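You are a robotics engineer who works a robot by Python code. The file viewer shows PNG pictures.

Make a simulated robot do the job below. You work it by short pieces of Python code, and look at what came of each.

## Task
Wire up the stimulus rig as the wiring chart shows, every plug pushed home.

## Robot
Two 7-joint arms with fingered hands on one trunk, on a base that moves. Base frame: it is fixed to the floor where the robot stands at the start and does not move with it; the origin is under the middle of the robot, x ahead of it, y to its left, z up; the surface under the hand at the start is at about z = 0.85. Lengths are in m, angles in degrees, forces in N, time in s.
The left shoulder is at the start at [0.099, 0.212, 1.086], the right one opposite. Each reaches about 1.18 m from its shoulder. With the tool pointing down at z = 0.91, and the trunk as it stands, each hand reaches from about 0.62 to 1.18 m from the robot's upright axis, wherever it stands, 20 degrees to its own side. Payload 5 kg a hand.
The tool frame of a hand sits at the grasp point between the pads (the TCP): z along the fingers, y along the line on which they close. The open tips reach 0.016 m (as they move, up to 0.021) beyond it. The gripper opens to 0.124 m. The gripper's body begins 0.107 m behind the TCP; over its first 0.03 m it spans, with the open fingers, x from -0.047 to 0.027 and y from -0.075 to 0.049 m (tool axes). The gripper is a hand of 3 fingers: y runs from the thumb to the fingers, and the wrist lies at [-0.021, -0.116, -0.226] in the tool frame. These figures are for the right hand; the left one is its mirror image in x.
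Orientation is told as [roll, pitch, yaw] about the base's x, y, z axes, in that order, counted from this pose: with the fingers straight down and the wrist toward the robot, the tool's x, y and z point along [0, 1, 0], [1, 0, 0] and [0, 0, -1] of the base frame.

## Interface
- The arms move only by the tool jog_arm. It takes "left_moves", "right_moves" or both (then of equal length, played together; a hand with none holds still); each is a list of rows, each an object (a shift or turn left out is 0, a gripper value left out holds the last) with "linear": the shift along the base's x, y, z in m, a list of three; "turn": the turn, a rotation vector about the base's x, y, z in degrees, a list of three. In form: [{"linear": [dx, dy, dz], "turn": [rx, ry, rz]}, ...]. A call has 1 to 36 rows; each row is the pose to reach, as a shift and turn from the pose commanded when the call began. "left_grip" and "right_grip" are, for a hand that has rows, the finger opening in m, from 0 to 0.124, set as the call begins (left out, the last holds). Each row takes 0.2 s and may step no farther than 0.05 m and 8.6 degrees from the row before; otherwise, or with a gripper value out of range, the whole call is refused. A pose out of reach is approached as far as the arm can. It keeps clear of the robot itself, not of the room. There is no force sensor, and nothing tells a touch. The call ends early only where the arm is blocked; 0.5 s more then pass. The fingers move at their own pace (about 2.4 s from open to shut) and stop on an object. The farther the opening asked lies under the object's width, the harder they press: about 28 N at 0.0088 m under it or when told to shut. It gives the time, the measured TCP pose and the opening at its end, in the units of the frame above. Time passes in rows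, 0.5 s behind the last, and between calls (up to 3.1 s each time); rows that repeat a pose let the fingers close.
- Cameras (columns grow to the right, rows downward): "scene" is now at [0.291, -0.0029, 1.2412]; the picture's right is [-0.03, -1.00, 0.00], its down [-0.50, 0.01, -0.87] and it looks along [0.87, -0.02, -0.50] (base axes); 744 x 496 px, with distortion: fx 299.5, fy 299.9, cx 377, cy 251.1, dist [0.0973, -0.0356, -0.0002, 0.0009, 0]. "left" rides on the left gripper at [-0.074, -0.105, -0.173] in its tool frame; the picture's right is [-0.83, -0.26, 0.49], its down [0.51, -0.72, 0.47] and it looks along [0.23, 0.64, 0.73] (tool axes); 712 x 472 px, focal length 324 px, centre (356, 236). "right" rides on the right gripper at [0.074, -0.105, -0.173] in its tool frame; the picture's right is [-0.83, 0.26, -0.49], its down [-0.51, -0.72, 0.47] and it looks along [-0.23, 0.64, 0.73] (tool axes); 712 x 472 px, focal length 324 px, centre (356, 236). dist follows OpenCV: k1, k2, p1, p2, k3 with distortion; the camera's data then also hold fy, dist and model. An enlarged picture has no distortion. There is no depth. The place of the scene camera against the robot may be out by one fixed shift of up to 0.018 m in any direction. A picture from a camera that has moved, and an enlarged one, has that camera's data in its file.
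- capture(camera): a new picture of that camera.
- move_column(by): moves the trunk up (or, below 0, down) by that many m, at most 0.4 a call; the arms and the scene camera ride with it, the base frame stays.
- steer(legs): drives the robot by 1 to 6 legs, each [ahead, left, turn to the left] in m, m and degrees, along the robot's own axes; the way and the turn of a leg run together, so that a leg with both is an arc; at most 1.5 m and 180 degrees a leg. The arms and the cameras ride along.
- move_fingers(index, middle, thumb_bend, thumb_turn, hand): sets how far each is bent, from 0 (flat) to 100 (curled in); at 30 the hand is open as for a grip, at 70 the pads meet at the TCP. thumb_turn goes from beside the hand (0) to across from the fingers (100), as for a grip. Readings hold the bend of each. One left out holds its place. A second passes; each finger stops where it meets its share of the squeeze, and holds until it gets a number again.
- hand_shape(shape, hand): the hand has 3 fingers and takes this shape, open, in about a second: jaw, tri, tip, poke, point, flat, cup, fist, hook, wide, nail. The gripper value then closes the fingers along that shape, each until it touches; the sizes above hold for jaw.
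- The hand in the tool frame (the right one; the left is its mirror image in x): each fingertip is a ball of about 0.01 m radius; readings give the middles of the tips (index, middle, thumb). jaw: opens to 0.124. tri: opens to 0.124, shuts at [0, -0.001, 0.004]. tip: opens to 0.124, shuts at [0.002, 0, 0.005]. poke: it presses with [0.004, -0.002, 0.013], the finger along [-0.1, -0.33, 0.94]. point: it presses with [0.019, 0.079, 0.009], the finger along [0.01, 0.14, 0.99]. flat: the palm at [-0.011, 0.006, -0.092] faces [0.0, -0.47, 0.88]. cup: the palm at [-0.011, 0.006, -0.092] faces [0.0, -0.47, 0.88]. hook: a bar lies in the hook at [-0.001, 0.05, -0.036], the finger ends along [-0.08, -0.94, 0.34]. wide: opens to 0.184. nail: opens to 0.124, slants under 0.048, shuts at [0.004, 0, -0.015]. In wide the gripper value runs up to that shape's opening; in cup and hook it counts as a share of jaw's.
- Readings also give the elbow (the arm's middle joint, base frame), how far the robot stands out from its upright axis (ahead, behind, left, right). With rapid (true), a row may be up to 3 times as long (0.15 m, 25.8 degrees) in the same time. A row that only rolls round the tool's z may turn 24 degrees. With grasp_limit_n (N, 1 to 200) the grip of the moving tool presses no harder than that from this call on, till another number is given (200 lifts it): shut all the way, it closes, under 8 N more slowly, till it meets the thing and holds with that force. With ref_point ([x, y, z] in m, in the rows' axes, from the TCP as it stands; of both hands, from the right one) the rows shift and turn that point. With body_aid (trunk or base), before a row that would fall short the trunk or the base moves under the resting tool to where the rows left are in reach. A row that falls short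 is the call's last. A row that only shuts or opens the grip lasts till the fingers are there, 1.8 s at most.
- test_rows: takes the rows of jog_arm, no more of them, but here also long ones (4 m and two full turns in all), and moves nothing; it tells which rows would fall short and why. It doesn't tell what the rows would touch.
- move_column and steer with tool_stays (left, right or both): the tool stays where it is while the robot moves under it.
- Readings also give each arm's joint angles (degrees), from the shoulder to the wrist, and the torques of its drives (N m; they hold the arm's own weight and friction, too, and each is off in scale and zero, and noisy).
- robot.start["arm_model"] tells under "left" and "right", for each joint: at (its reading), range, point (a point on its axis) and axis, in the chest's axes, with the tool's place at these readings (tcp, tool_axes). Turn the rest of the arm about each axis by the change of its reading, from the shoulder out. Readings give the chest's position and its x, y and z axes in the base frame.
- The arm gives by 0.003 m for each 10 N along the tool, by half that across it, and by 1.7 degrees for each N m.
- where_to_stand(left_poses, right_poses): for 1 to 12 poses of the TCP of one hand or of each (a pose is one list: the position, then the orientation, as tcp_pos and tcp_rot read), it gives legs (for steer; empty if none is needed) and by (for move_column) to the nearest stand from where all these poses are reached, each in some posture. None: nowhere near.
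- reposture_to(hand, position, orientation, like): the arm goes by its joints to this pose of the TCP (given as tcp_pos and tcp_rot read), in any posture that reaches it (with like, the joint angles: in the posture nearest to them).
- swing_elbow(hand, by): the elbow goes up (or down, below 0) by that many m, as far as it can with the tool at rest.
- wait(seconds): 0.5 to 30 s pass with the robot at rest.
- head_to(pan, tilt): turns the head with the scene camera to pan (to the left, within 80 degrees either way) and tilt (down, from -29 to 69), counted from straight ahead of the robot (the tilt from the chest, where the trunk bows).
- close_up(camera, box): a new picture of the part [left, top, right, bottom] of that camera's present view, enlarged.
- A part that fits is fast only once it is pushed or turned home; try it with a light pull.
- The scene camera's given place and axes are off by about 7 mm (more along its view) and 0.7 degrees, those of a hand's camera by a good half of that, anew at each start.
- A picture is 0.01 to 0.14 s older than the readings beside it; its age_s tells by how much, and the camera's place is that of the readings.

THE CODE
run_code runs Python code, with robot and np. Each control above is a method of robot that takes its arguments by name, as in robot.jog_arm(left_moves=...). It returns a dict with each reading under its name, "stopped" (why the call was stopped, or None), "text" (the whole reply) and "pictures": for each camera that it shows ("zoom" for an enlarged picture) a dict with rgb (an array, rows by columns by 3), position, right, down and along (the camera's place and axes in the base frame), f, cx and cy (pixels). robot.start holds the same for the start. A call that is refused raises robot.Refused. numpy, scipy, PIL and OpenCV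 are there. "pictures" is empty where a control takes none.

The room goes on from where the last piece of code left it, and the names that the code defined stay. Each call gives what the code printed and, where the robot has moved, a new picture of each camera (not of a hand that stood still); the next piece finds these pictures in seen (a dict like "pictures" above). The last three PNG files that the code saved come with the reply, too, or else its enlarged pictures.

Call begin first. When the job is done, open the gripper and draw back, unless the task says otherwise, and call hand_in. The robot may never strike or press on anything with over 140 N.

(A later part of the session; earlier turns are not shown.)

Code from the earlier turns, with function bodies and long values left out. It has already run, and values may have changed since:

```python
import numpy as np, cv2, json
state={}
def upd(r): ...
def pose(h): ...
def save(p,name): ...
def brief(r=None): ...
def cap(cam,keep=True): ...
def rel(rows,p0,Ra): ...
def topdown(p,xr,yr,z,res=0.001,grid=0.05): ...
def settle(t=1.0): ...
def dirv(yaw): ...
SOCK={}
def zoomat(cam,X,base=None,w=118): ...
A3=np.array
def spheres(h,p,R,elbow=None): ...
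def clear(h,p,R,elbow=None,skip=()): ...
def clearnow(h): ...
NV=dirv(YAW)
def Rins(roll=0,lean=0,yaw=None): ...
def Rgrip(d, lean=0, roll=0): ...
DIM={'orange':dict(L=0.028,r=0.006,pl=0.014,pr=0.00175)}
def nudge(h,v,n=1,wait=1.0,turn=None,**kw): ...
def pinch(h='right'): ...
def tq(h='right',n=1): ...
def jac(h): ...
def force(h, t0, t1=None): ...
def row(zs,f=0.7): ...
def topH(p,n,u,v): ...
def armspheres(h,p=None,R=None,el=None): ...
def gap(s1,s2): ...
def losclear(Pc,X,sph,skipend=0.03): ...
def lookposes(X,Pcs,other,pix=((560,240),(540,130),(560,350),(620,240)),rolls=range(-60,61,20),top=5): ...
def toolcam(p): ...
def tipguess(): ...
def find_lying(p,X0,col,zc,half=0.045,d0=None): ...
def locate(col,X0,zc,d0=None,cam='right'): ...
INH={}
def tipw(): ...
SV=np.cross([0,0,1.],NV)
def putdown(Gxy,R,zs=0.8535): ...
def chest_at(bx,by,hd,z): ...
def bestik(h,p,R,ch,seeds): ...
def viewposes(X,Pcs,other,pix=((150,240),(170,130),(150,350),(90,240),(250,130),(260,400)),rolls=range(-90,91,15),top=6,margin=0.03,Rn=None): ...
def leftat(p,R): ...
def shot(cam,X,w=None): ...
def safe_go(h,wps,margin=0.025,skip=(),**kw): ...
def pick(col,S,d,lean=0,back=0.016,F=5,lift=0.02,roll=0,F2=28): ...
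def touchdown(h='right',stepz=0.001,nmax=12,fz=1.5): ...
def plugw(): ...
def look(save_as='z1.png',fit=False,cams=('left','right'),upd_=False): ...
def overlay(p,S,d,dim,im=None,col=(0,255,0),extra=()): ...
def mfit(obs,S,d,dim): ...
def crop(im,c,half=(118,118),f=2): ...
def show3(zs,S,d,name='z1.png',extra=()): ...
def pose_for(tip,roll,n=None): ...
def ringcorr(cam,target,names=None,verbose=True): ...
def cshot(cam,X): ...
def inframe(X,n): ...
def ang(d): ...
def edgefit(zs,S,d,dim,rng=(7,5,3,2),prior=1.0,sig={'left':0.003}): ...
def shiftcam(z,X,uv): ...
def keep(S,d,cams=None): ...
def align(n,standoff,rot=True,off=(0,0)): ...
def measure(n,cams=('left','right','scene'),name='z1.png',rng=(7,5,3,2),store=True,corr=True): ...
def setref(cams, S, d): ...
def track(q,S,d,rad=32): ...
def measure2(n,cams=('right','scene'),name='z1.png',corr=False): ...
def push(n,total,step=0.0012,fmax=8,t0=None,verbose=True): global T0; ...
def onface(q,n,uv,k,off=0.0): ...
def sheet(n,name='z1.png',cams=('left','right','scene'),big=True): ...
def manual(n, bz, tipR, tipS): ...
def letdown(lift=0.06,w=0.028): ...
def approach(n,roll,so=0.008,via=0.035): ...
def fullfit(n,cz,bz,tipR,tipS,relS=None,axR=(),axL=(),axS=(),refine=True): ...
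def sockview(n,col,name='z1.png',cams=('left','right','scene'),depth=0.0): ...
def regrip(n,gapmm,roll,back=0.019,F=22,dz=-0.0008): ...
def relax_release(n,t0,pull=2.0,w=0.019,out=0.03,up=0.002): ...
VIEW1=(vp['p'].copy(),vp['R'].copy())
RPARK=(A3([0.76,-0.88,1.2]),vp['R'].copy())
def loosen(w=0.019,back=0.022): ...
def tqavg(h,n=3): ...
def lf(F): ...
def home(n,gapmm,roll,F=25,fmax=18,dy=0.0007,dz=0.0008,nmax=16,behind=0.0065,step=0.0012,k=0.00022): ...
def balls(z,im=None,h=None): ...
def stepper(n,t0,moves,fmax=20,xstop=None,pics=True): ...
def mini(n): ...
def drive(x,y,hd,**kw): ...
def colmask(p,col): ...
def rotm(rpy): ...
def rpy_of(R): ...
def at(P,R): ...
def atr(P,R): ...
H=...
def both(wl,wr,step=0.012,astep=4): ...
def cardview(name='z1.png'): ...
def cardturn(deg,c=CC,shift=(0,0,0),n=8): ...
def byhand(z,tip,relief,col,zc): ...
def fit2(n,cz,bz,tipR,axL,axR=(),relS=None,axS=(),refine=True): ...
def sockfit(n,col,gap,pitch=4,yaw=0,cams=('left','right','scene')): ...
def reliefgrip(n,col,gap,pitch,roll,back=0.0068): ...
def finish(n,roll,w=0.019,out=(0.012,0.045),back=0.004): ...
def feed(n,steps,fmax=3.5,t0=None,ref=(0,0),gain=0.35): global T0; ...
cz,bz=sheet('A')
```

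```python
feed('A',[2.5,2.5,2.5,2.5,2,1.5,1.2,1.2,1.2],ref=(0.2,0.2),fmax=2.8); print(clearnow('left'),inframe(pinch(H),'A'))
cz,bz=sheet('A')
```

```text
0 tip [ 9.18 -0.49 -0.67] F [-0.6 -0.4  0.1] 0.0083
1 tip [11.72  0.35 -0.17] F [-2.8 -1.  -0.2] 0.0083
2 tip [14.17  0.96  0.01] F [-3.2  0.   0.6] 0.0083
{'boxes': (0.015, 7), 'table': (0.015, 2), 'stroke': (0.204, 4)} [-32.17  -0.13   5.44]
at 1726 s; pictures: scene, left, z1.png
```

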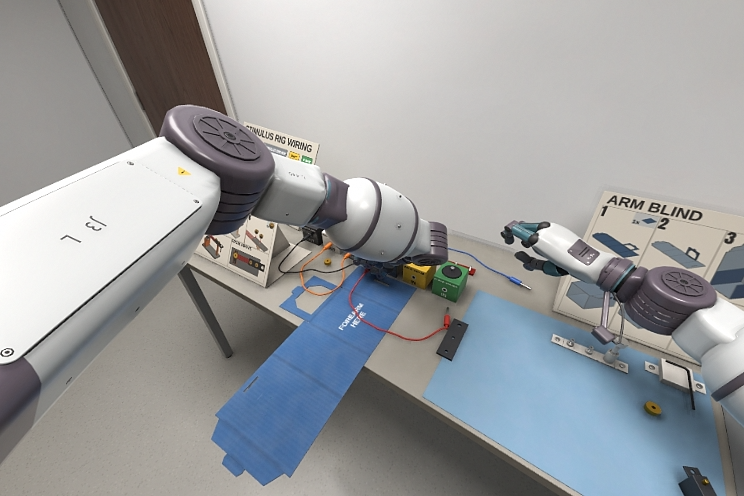

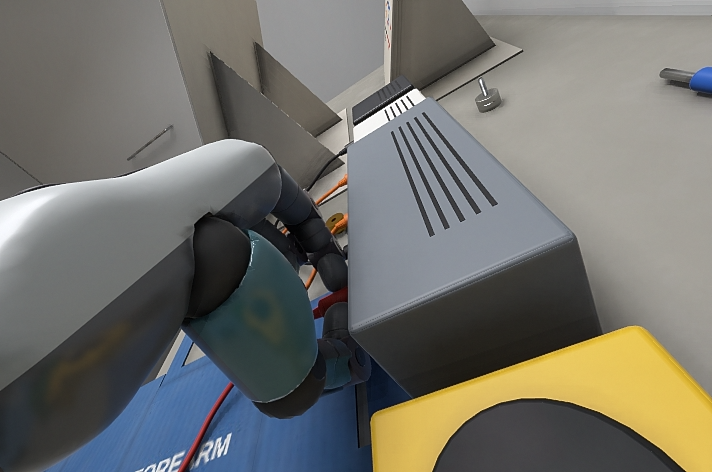

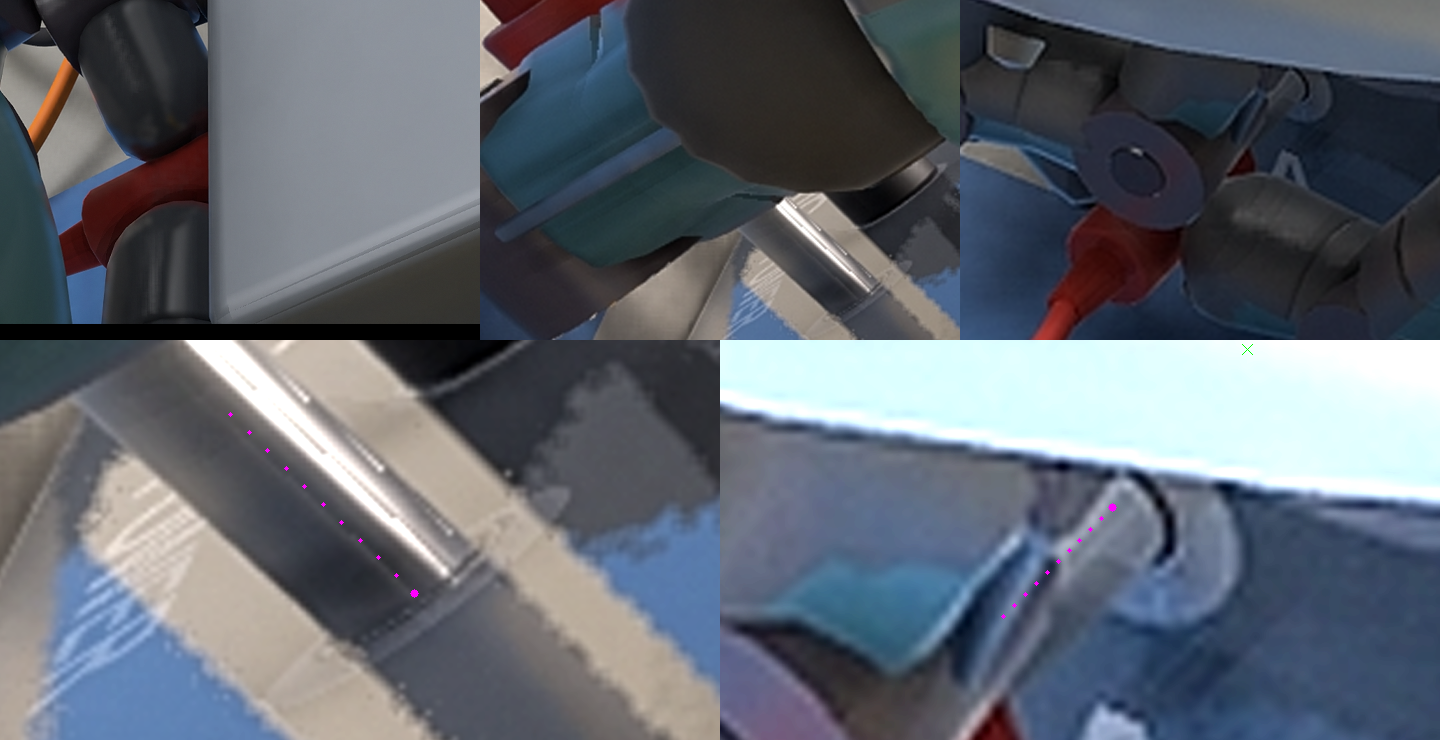

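```python
upd(robot.jog_arm(left_moves=[{}]*4,left_grip=0.018)); 
nudge(H,-NV*0.02+A3([0,0,-0.002]),n=4,wait=1.0); print(inframe(pinch(H),'A'),clearnow('left'))
S_,d_=sockfit('A','red',0.017,pitch=1)
```

```text
[-52.12   0.47   3.52] {'table': (0.014, 2), 'boxes': (0.032, 7), 'stroke': (0.196, 4)}
at 1730 s; pictures: scene, left, z1.png
```

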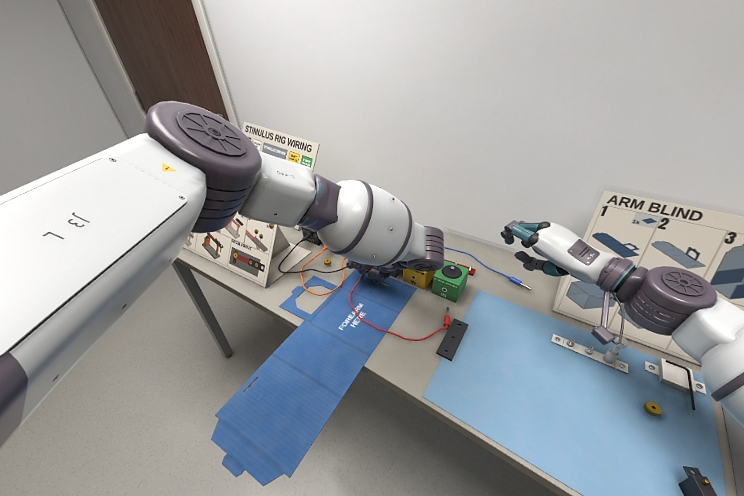

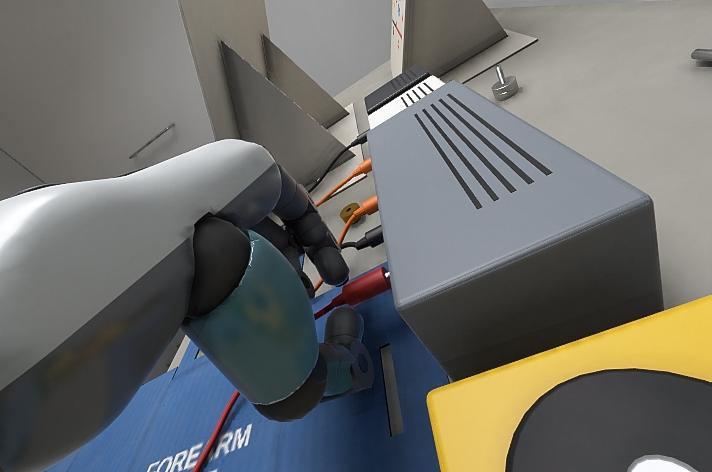

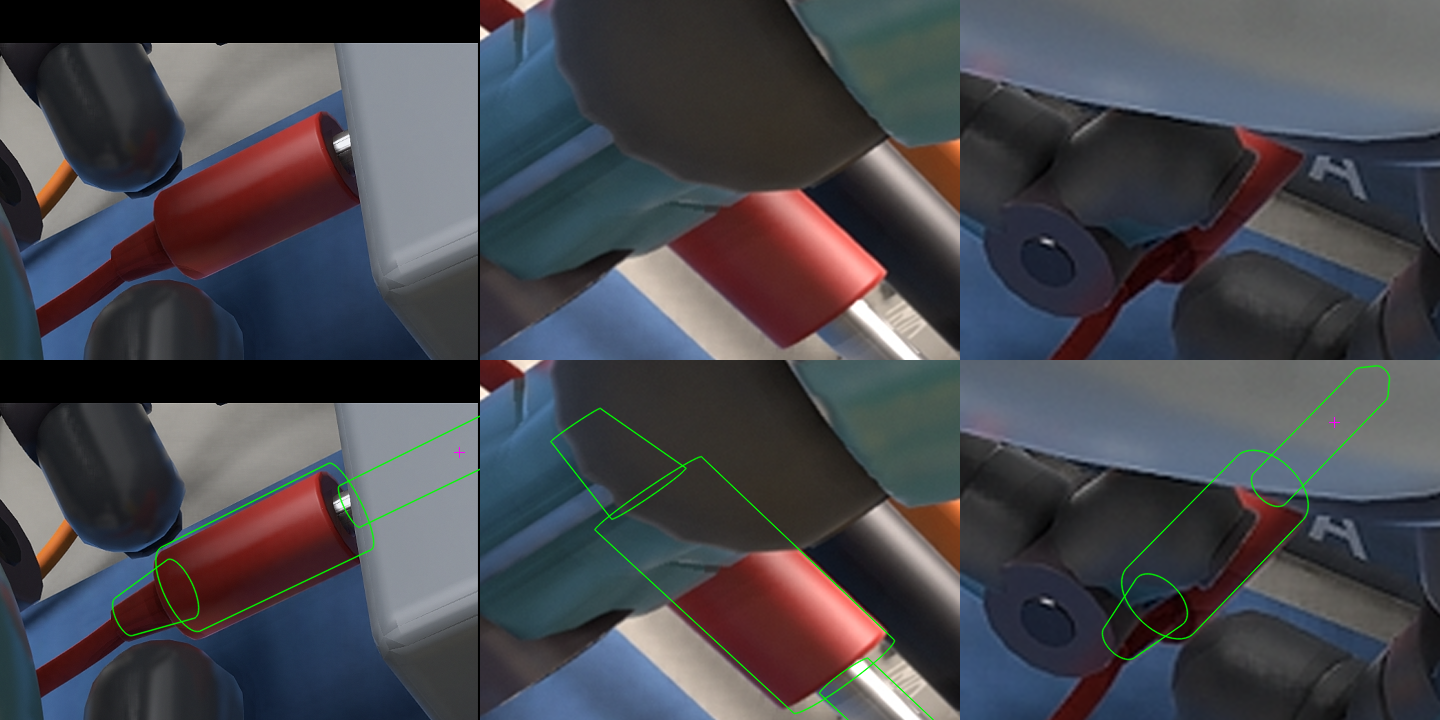

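```python
nudge(H,-NV*0.0008+SV*0.0003+A3([0,0,-0.0025]),n=2,wait=1.0); print(inframe(pinch(H),'A'))
t0=tqavg(H)
upd(robot.jog_arm(left_moves=[{}]*8,left_grip=0.0,grasp_limit_n=5)); settle(0.5)
print(state['left_grip_width'],inframe(pinch(H),'A'),lf(force(H,t0,tqavg(H,2))))
S_,d_=sockfit('A','red',0.018,pitch=0)
```

```text
[-52.96   1.89   0.72]
0.0043 [-51.17   1.05   0.88] [-1.7 -1.4  0.6]
at 1737 s; pictures: scene, left, z1.png
```

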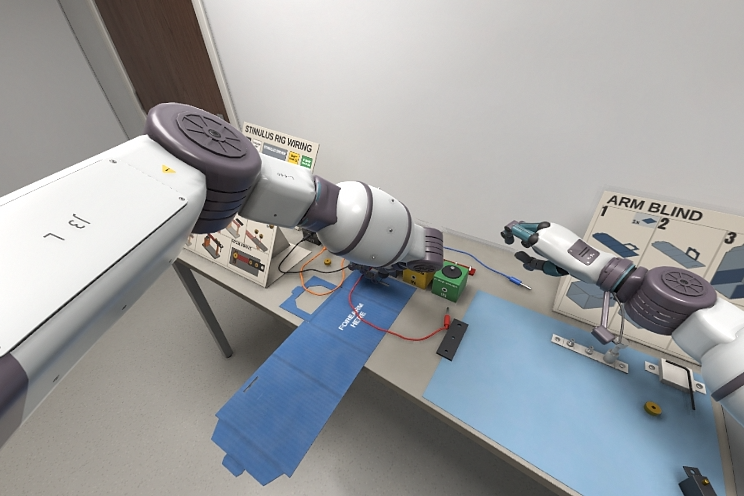

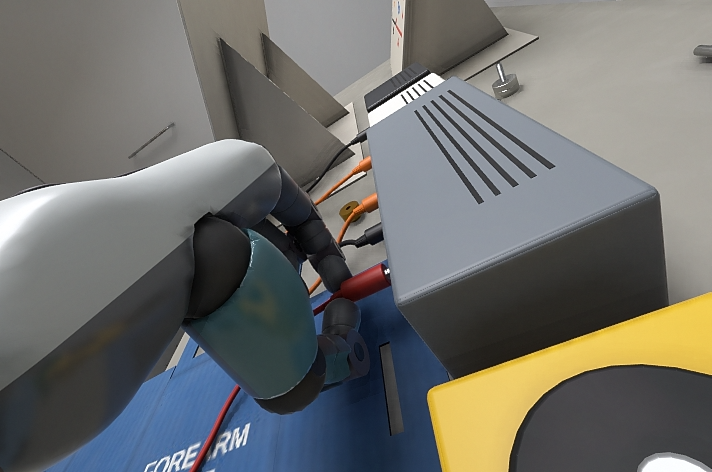

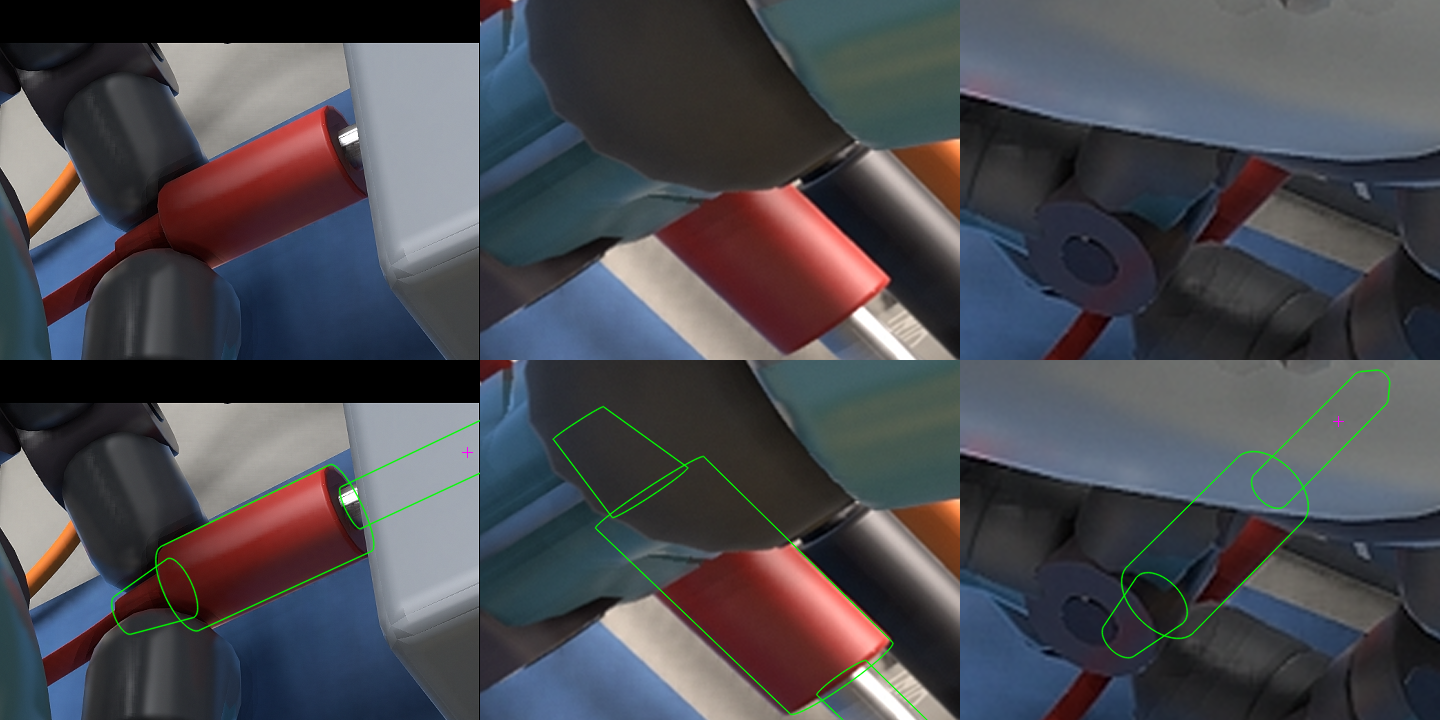

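```python
def drivein(n,t0,steps,ref=(1.2,1.5),fmax=15,xstop=-31,gain=0.3):
    ims=[]
    for i,st in enumerate(steps):
        e=inframe(pinch(H),n); c=np.clip(-gain*(e[1:]-A3(ref)),-0.5,0.5)
        nudge(H,(NV*st+SV*c[0]+A3([0,0,c[1]]))/1000,wait=0); Fv=force(H,t0,tqavg(H,2)); pf=inframe(pinch(H),n)
        print(i,st,np.round(c,1),pf,lf(Fv),state[H+'_grip_width']); ims.append(mini(n))
        if -Fv@NV>fmax or pf[0]>xstop or abs(Fv[2])>9: break
    save(np.hstack([ims[int(k)] for k in np.unique(np.linspace(0,len(ims)-1,6).round())]),'z0.png')
upd(robot.jog_arm(left_moves=[{}]*4,left_grip=0.0,grasp_limit_n=12))
drivein('A',t0,[1.5,2,2,2,2,2,2,2,1.5,1.5,1.5,1.2,1.2],fmax=15,xstop=-32); print(clearnow('left'))
```

```text
0 1.5 [ 0.2 -0.3] [-52.91   0.27   0.79] [-3.7  0.4 -0.8] 0.0037
1 2 [0.3 0.2] [-50.7    0.58   2.18] [-2.7 -0.4  0.1] 0.0037
2 2 [ 0.2 -0.2] [-48.53   0.68   2.09] [-3.1 -0.6  0.3] 0.0036
3 2 [ 0.2 -0.2] [-47.73   1.75   1.09] [-5.1 -1.8  0.5] 0.0036
4 2 [-0.2  0.1] [-46.12   2.2    0.9 ] [-8.2 -1.4 -1. ] 0.0034
5 2 [-0.3  0.2] [-45.22   1.02   0.34] [-10.   -2.6  -0.3] 0.0034
6 2 [0.1 0.3] [-44.36   2.78   1.27] [-13.1  -2.8  -0.3] 0.0033
7 2 [-0.5  0.1] [-41.07   1.96   0.17] [-8.8 -1.9 -0.5] 0.0033
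8 1.5 [-0.2  0.4] [-38.61   1.39   0.87] [-9.8 -2.  -1.3] 0.0033
9 1.5 [-0.1  0.2] [-37.81   1.32   0.43] [-9.7 -1.5 -0.9] 0.0033
10 1.5 [-0.   0.3] [-36.35   1.81   1.8 ] [-9.5 -1.5 -0.9] 0.0033
11 1.2 [-0.2 -0.1] [-35.31   1.06   1.42] [-8.7 -1.7 -0.6] 0.0033
12 1.2 [0. 0.] [-34.23   0.15   0.72] [-10.4  -1.7  -1.6] 0.0033
{'table': (0.011, 2), 'boxes': (0.014, 7), 'stroke': (0.206, 4)}
at 1757 s; pictures: scene, left, z0.png
```

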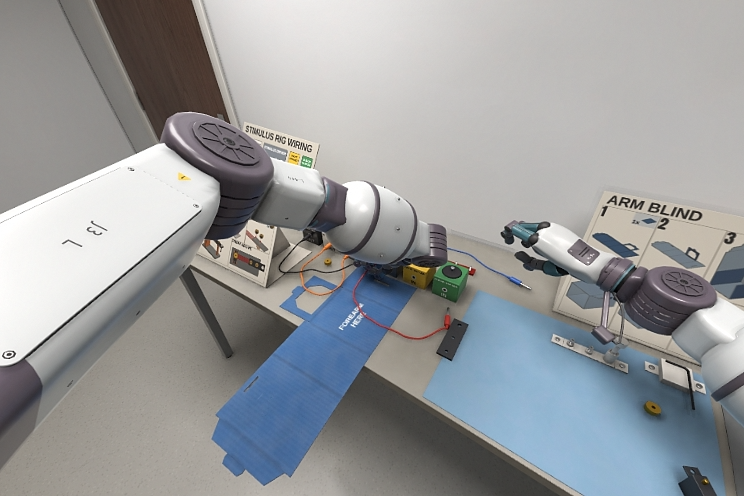

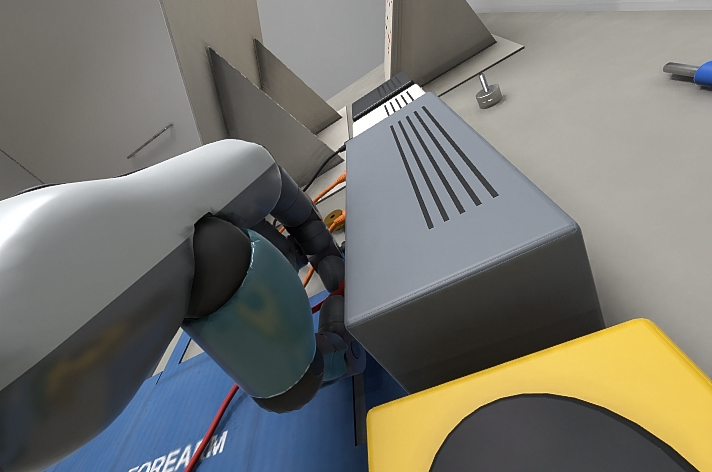

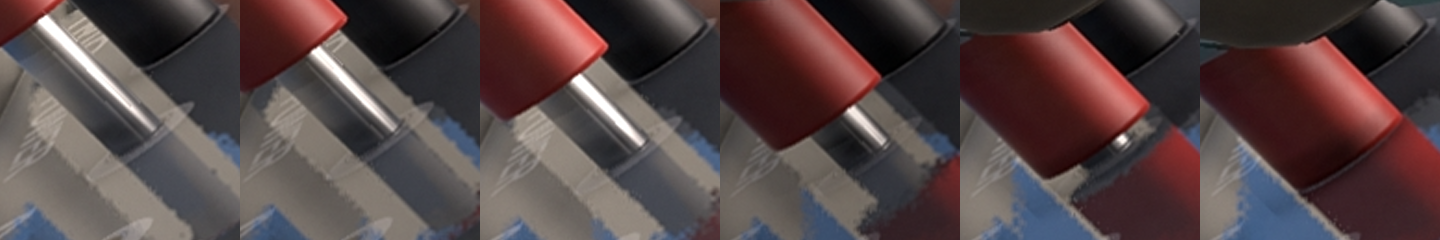

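```python
drivein('A',t0,[1.0,1.0,1.0,0.8],fmax=14,xstop=-30.5)
finish('A',20,w=0.021,out=(0.012,0.06)); print(clearnow('left')); ringcorr('right','A',names=['B','wrist'],verbose=False); _=sockview('A','red',depth=0.0)
```

```text
0 1.0 [0.3 0.2] [-33.98   0.64   0.55] [-12.7  -1.9  -2.3] 0.0031
1 1.0 [0.2 0.3] [-33.88   0.65   0.65] [-13.3  -2.1  -2.5] 0.0031
2 1.0 [0.2 0.3] [-33.92   3.26   0.95] [-16.4  -4.1  -2.3] 0.003
light pull [3.6 0.5 1.2]
{'boxes': (0.037, 2), 'table': (0.073, 2), 'stroke': (0.185, 4)}
at 1780 s; pictures: scene, left, z0.png, z1.png
```

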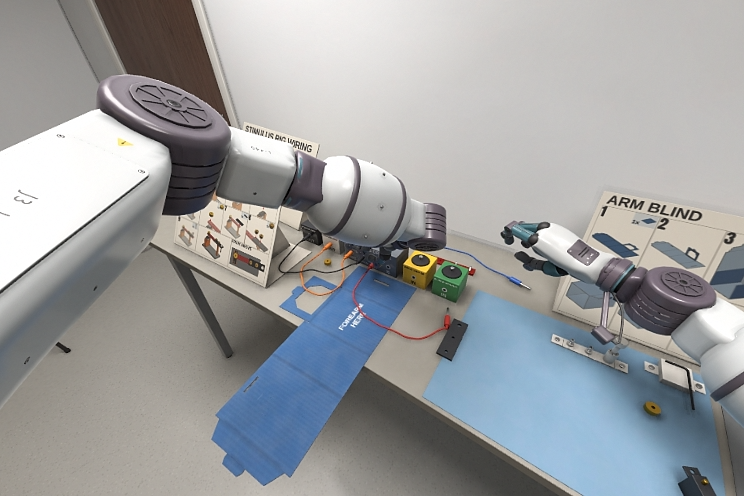

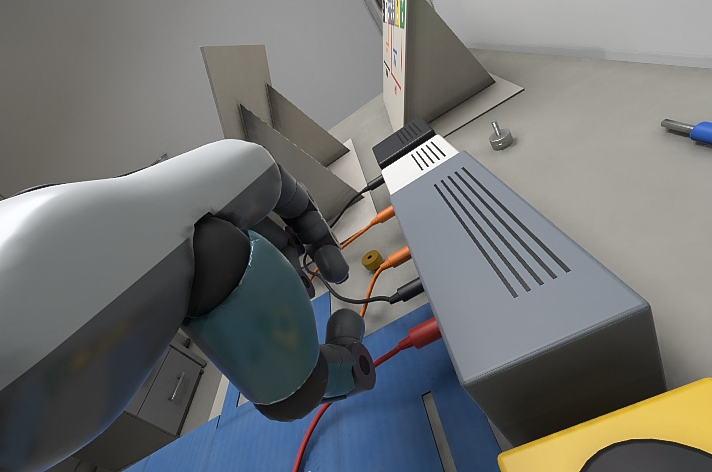

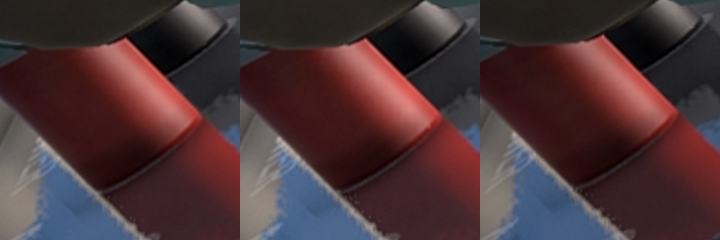

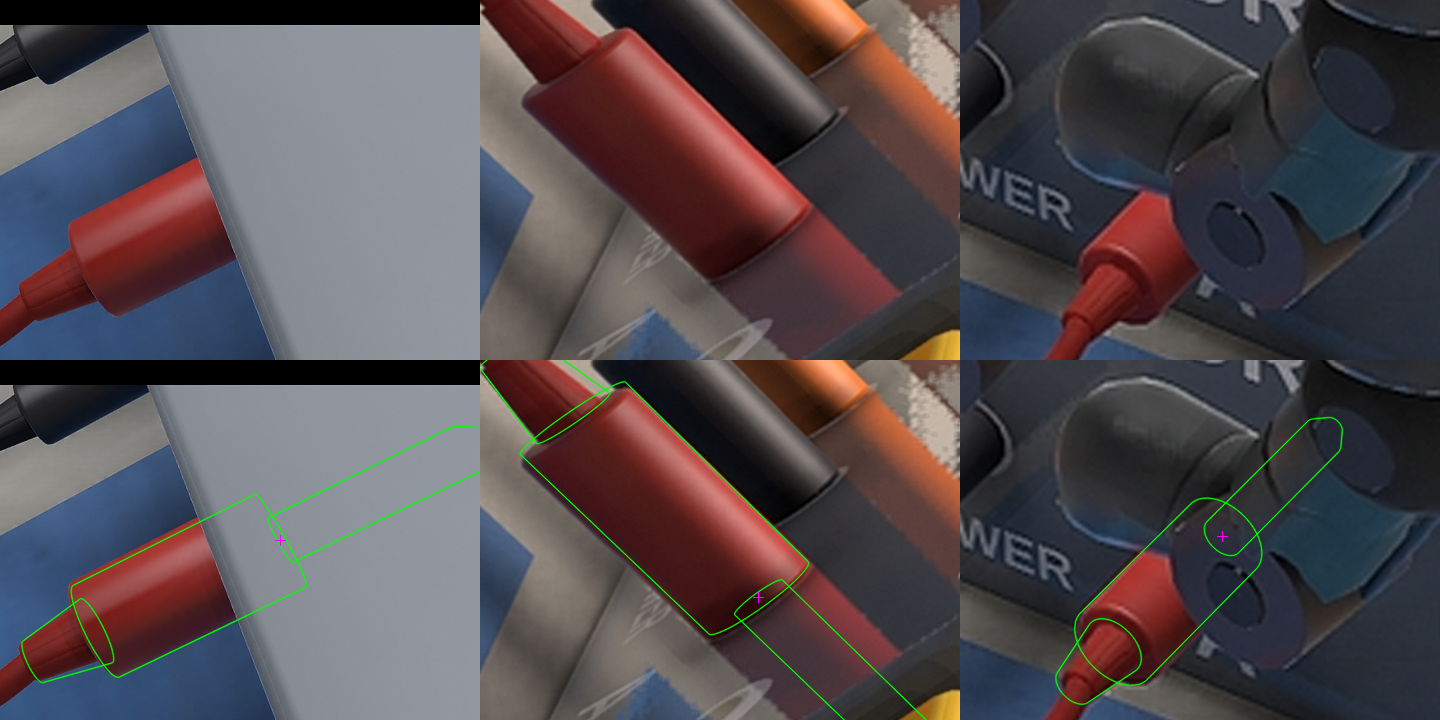

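```python
safe_go('right',[(A3([0.76,-0.98,1.2]),RPARK[1])],step=0.03)
Xp=A3([0.712,-0.642,0.857]); Rg=Rgrip(dirv(-40))
safe_go('left',[at([0.70,-0.50,0.96],Rins(5,0,-25)),at([0.675,-0.60,0.935],Rg)],step=0.02,skip=('table',)); settle(1.5); brief()
b=cap('left',False); z=zoomat('left',Xp,b,w=200); save(z,'z0.png')
save(topdown(b,(0.55,0.80),(-0.72,-0.47),0.853,res=0.0003,grid=0.02),'z1.png')
```

```text
left [0.6716, -0.5978, 0.9185] [0.1, 0.0, 50.0] w 0.0216 nail q [117.7, 21.6, -119.0, 105.7, 56.8, -83.3, 127.0] elb [0.3949, -0.3245, 1.3472]
right [0.761, -0.9787, 1.2008] [-36.4, -49.3, 93.6] w 0.0248 nail q [26.7, 66.6, 3.7, 108.9, 140.2, -35.9, -86.8] elb [0.2755, -1.4055, 1.1217]
t 1787.1 base [0.0033, -0.8032, 15.5] chest [0.0336, -0.7966, 1.3141] trunk [-0.494, 0.069] out [0.771, 0.26, 0.444, 0.739]
at 1787 s; pictures: scene, right, left, z0.png, z1.png
```

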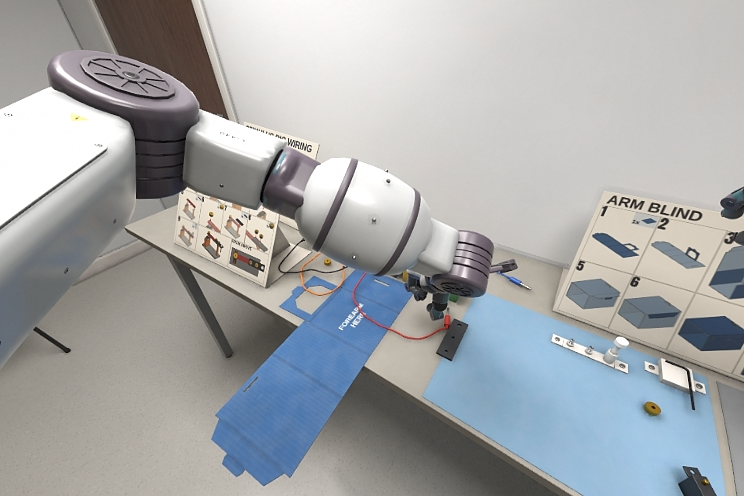

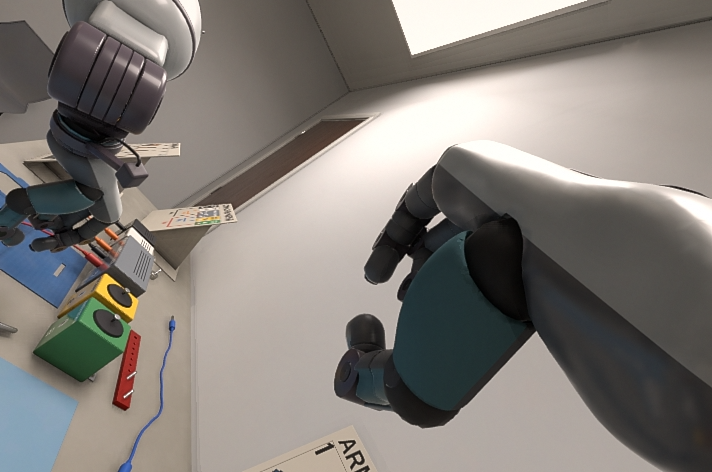

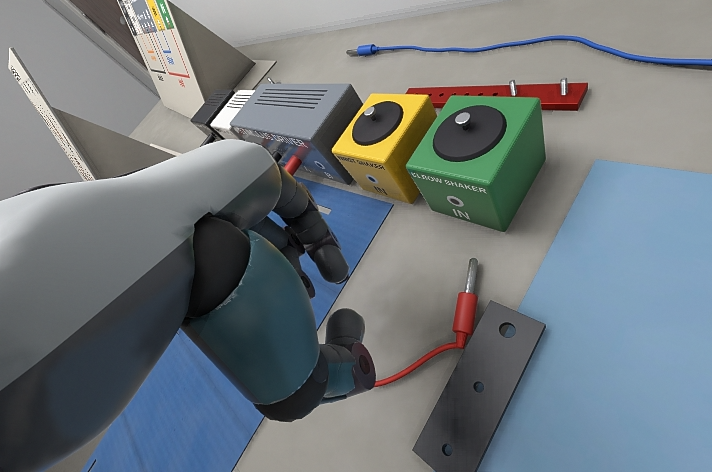

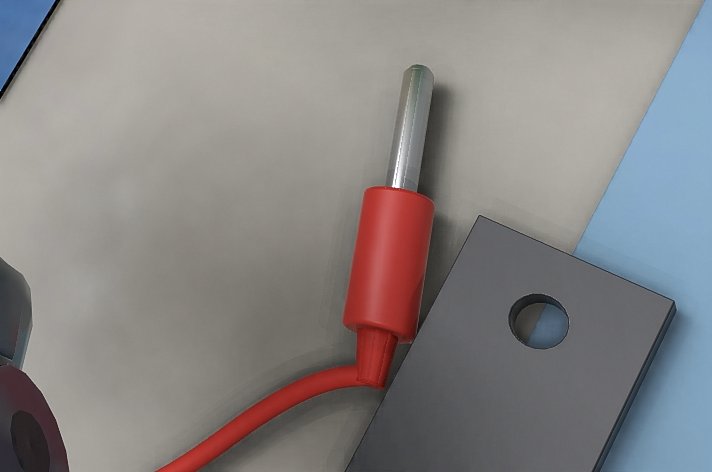

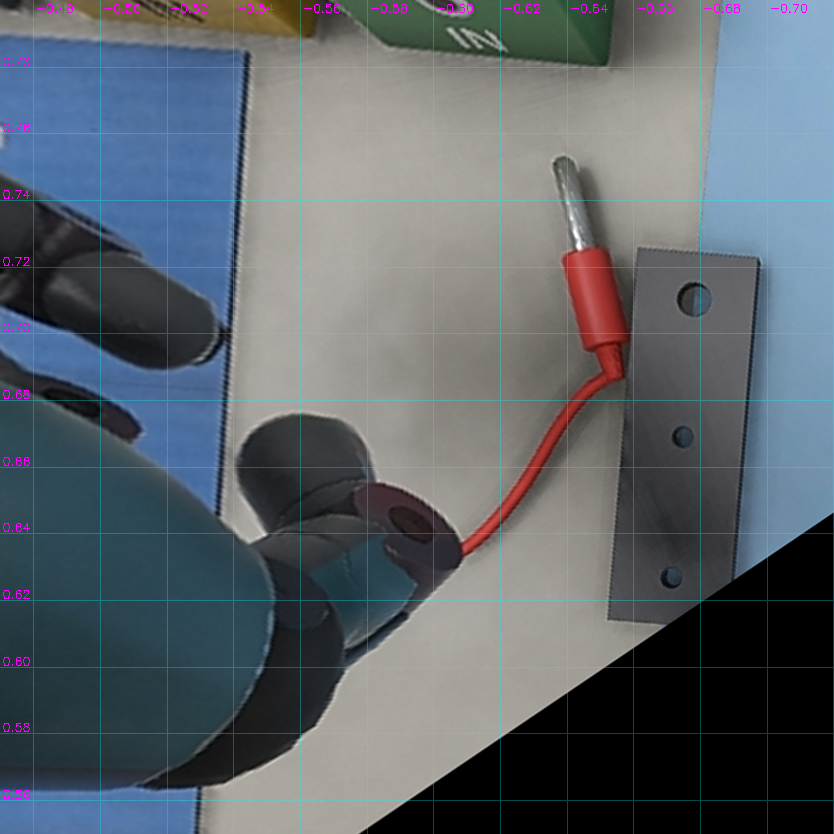

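```python
zc=0.8566
S_,d_,ov=byhand(z,(418,70),(371,381),'red',zc); save(ov,'z0.png')
DIM['pin']=dict(DIM['red']); DIM['pin']['r']=0.0034
G=S_+d_*0.018; dq=dirv(8); print(G,clear('left',*at(G+A3([0,0,0.004]),Rgrip(dq)),skip=('table',)))
pp,RR=pose('left'); r=robot.test_rows(left_moves=rel([at(G+A3([0,0,0.03]),Rgrip(dq)),at(G+A3([0,0,0.004]),Rgrip(dq))],pp,RR)); print(r['text'][:200])
assert r['text'].startswith('every')
safe_go('left',[at(G+A3([-0.005,0,0.055]),Rgrip(dq))],step=0.015,astep=6,skip=('table',),margin=0.015); print(state['left_joint angles'])
pick('pin',G,dq,back=0,F=5,F2=None,lift=0.004)
z=zoomat('left',pinch('left'),w=160); save(z,'z1.png')
```

```text
len 0.0658 want 0.0675 [ 0.7228 -0.6466  0.8566] yaw 14.1
[ 0.7402 -0.6422  0.8566] {'boxes': (0.026, 1), 'clutter': (0.119, 13), 'blind': (0.15, 14)}
every row is in reach
left fingertips at the last pose, as now bent (base frame): [[0.738, -0.622, 0.861], [0.724, -0.649, 0.904], [0.742, -0.663, 0.863]]
[108.6, 5.5, -111.1, 75.4, 76.6, -102.4, 153.5]
touch at [ 0.7396 -0.6418  0.8623] [ 0.6 -0.3  1.9]
width 0.0008 in hand [-0.004  -0.0004 -0.0109] [-1.     -0.0052  0.0035]
at 1806 s; pictures: scene, left, z0.png, z1.png
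```

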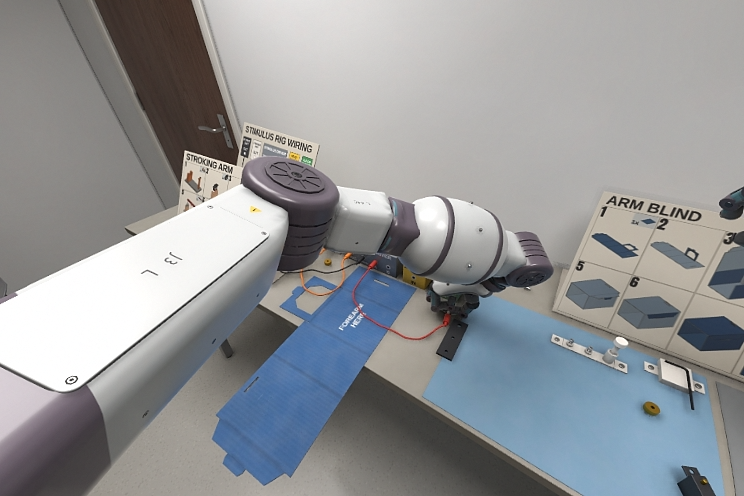

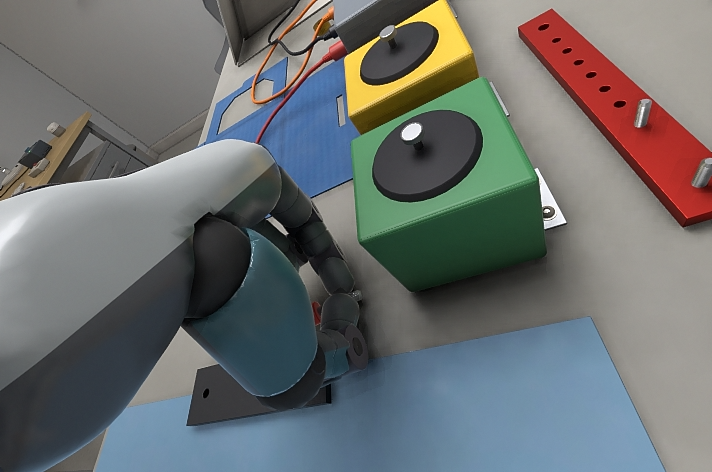

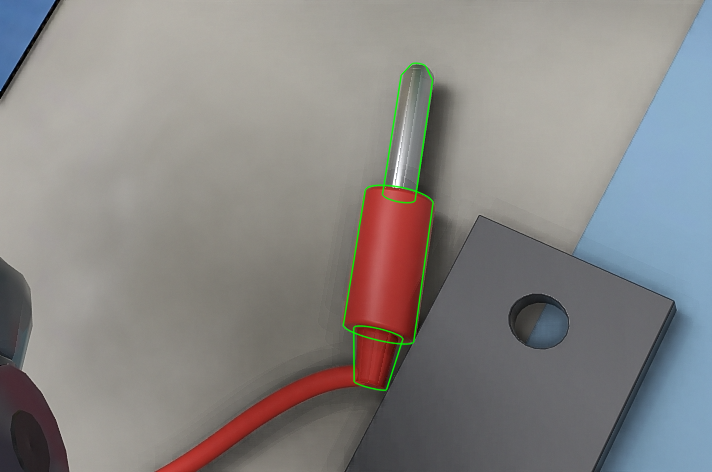

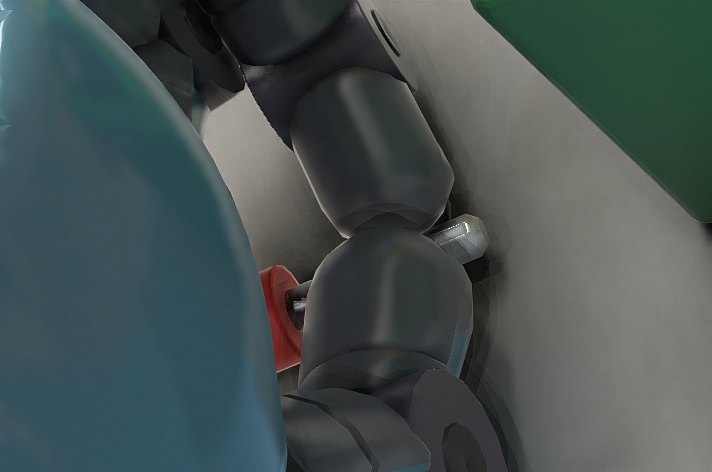

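```python
nudge(H,[0,0.015,-0.001],n=5,wait=0.5,turn=[0,0,-8]); print(state['left_grip_width'],pinch(H))
z=zoomat('scene',A3([0.71,-0.63,0.857]),w=90); save(z,'z0.png'); z=zoomat('left',pinch('left'),w=160); save(z,'z1.png')
```

```text
0.0005 [ 0.7399 -0.6265  0.8646]
at 1808 s; pictures: scene, left, z0.png, z1.png
```

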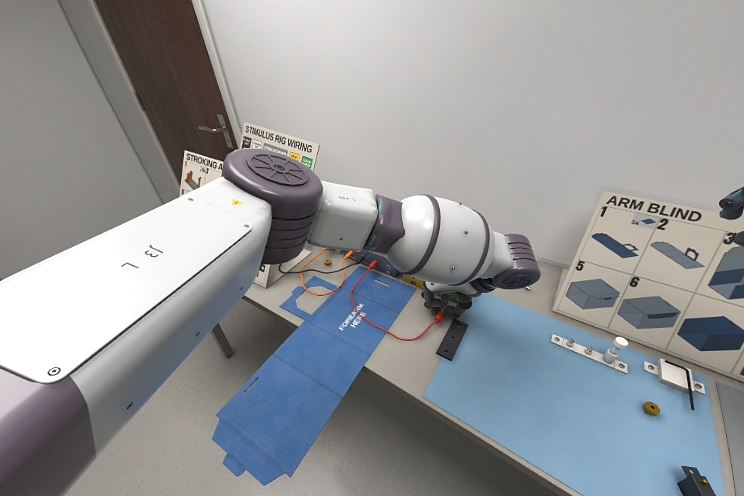

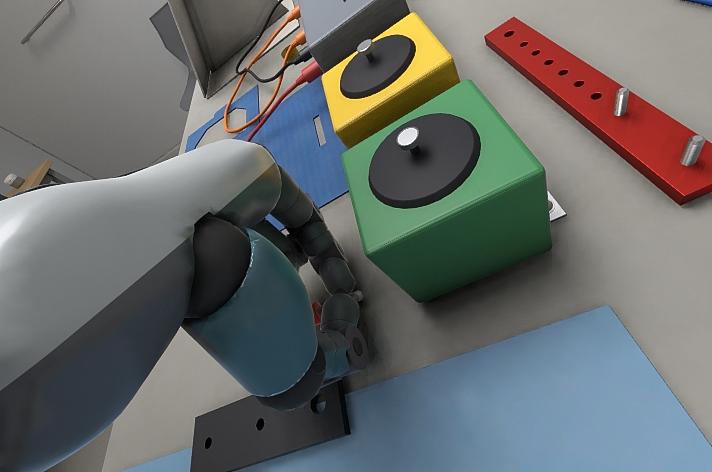

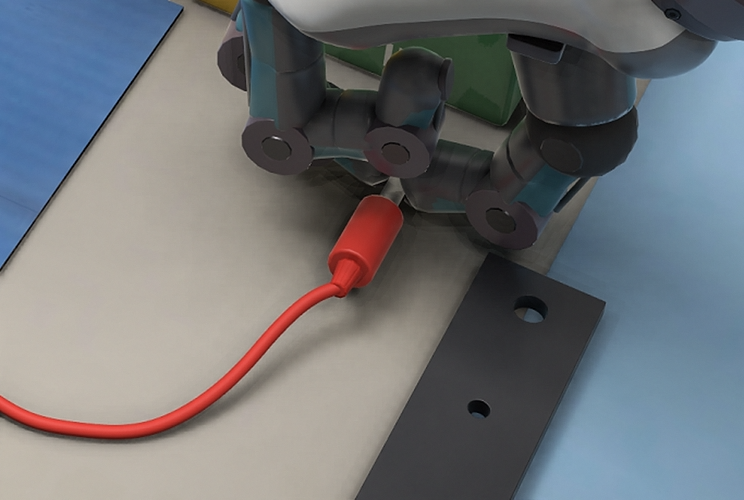

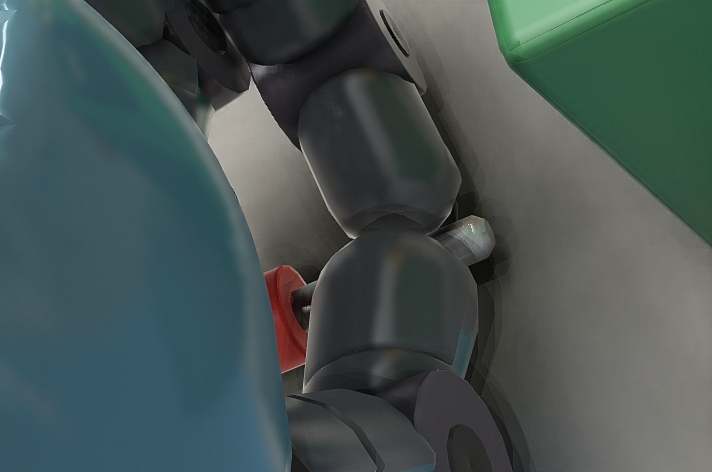

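```python
nudge(H,[0.006,0.026,0],n=7,wait=0.5,turn=[0,0,-14])
nudge(H,[0,0,-0.002],wait=0)
upd(robot.jog_arm(left_moves=[{}]*5,left_grip=0.024)); settle(0.5)
nudge(H,[-0.01,0,0.03],n=3,wait=0); nudge(H,[-0.04,0.0,0.035],n=3,wait=1.5); brief()
Xp=A3([0.715,-0.60,0.857]); z=zoomat('left',Xp+A3([0.01,0,0]),w=150); save(z,'z0.png'); cardview()
```

```text
left [0.6927, -0.6006, 0.9109] [0.2, 0.1, 76.3] w 0.0244 nail q [113.9, 15.4, -115.2, 93.8, 68.2, -94.4, 142.3] elb [0.4226, -0.3714, 1.3176]
right [0.7611, -0.9796, 1.2002] [-36.3, -49.3, 93.5] w 0.0248 nail q [26.8, 66.6, 3.7, 108.9, 140.2, -35.8, -86.7] elb [0.2788, -1.403, 1.1242]
t 1817.4 base [0.0033, -0.8032, 15.5] chest [0.0333, -0.796, 1.3126] trunk [-0.494, 0.069] out [0.77, 0.26, 0.393, 0.739]
at 1817 s; pictures: scene, left, z0.png, z1.png
```

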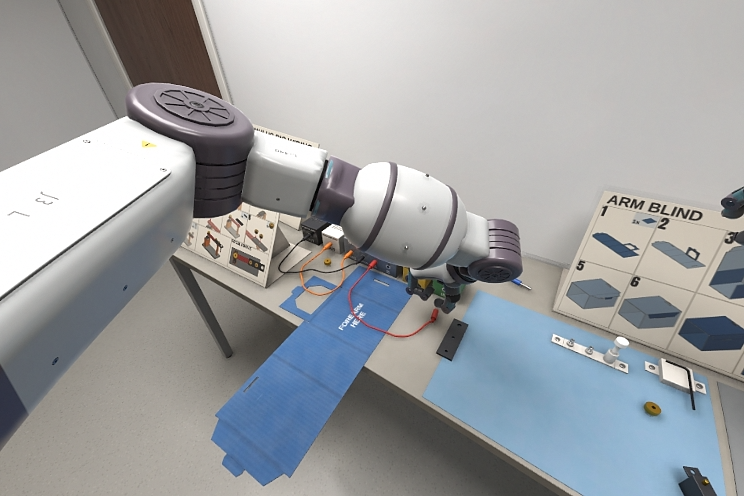

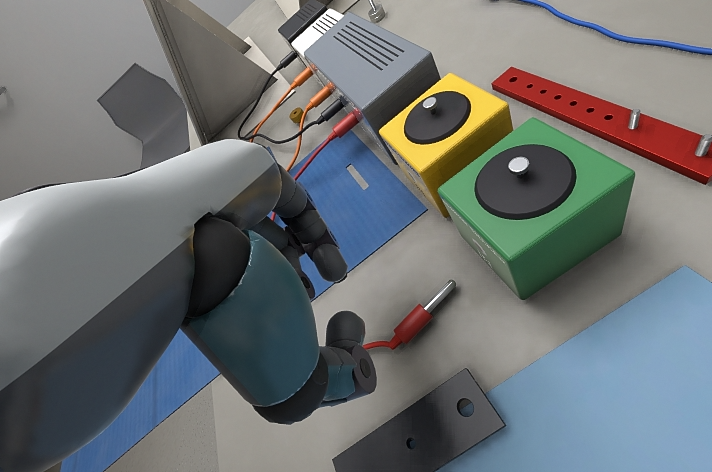

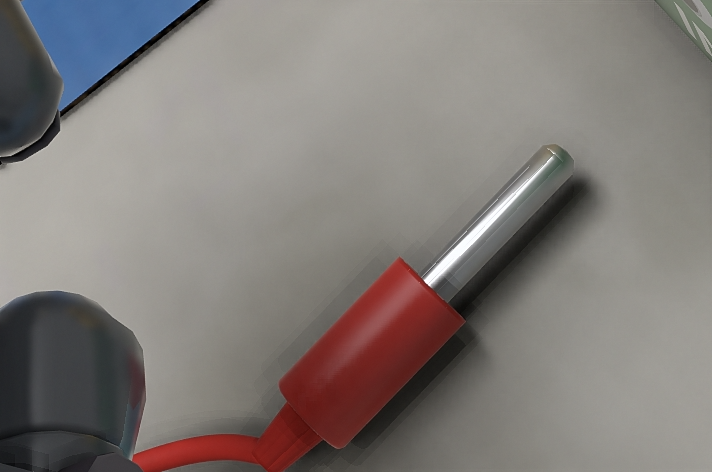

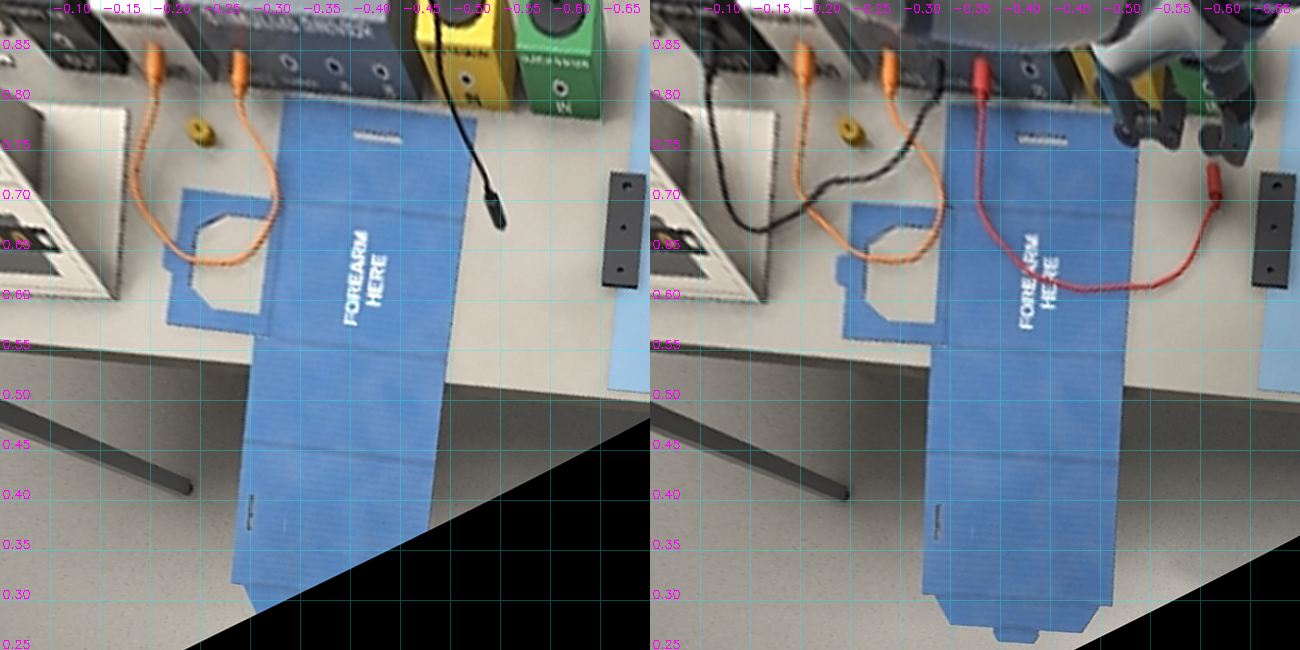

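```python
S_,d_,ov=byhand(z,(561,154),(270,458),'red',0.8566); save(ov,'z0.png')
INH.update(col='red',s=A3([-0.0209,-0.003,-0.011]),d=A3([-1.,0,0]))
pL,RL=pose_for(SOCK['elbow']-NV*0.005,10)
print(clear('left',pL,RL,skip=('table',)))
pp,RR=pose('left'); print(robot.test_rows(left_moves=rel([(pL,RL),pose_for(SOCK['elbow']+NV*0.015,10)],pp,RR))['text'][:200])
for sh in ([-0.035,-0.37,0],[-0.04,-0.37,0.03],[-0.06,-0.36,0.03],[-0.05,-0.34,0.02]):
    p=VIEW1[0]+A3(sh); print(sh,clear('right',p,VIEW1[1]),round(gap(spheres('right',p,VIEW1[1]),spheres('left',pL,RL)),3))
```

```text
len 0.0649 want 0.0675 [ 0.7296 -0.6146  0.8566] yaw 6.3
{'boxes': (0.034, 4), 'clutter': (0.121, 13), 'blind': (0.166, 14)}
every row is in reach
left fingertips at the last pose, as now bent (base frame): [[0.756, -0.589, 0.889], [0.735, -0.621, 0.926], [0.749, -0.633, 0.883]]
[-0.035, -0.37, 0] {'clutter': (0.073, 14), 'blind': (0.128, 2), 'table': (0.143, 14)} 0.115
[-0.04, -0.37, 0.03] {'clutter': (0.103, 14), 'blind': (0.147, 2), 'table': (0.173, 14)} 0.117
[-0.06, -0.36, 0.03] {'clutter': (0.103, 14), 'blind': (0.166, 2), 'table': (0.173, 14)} 0.101
[-0.05, -0.34, 0.02] {'clutter': (0.093, 14), 'blind': (0.154, 2), 'table': (0.163, 14)} 0.084
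at 1817 s; pictures: scene, z0.png
```

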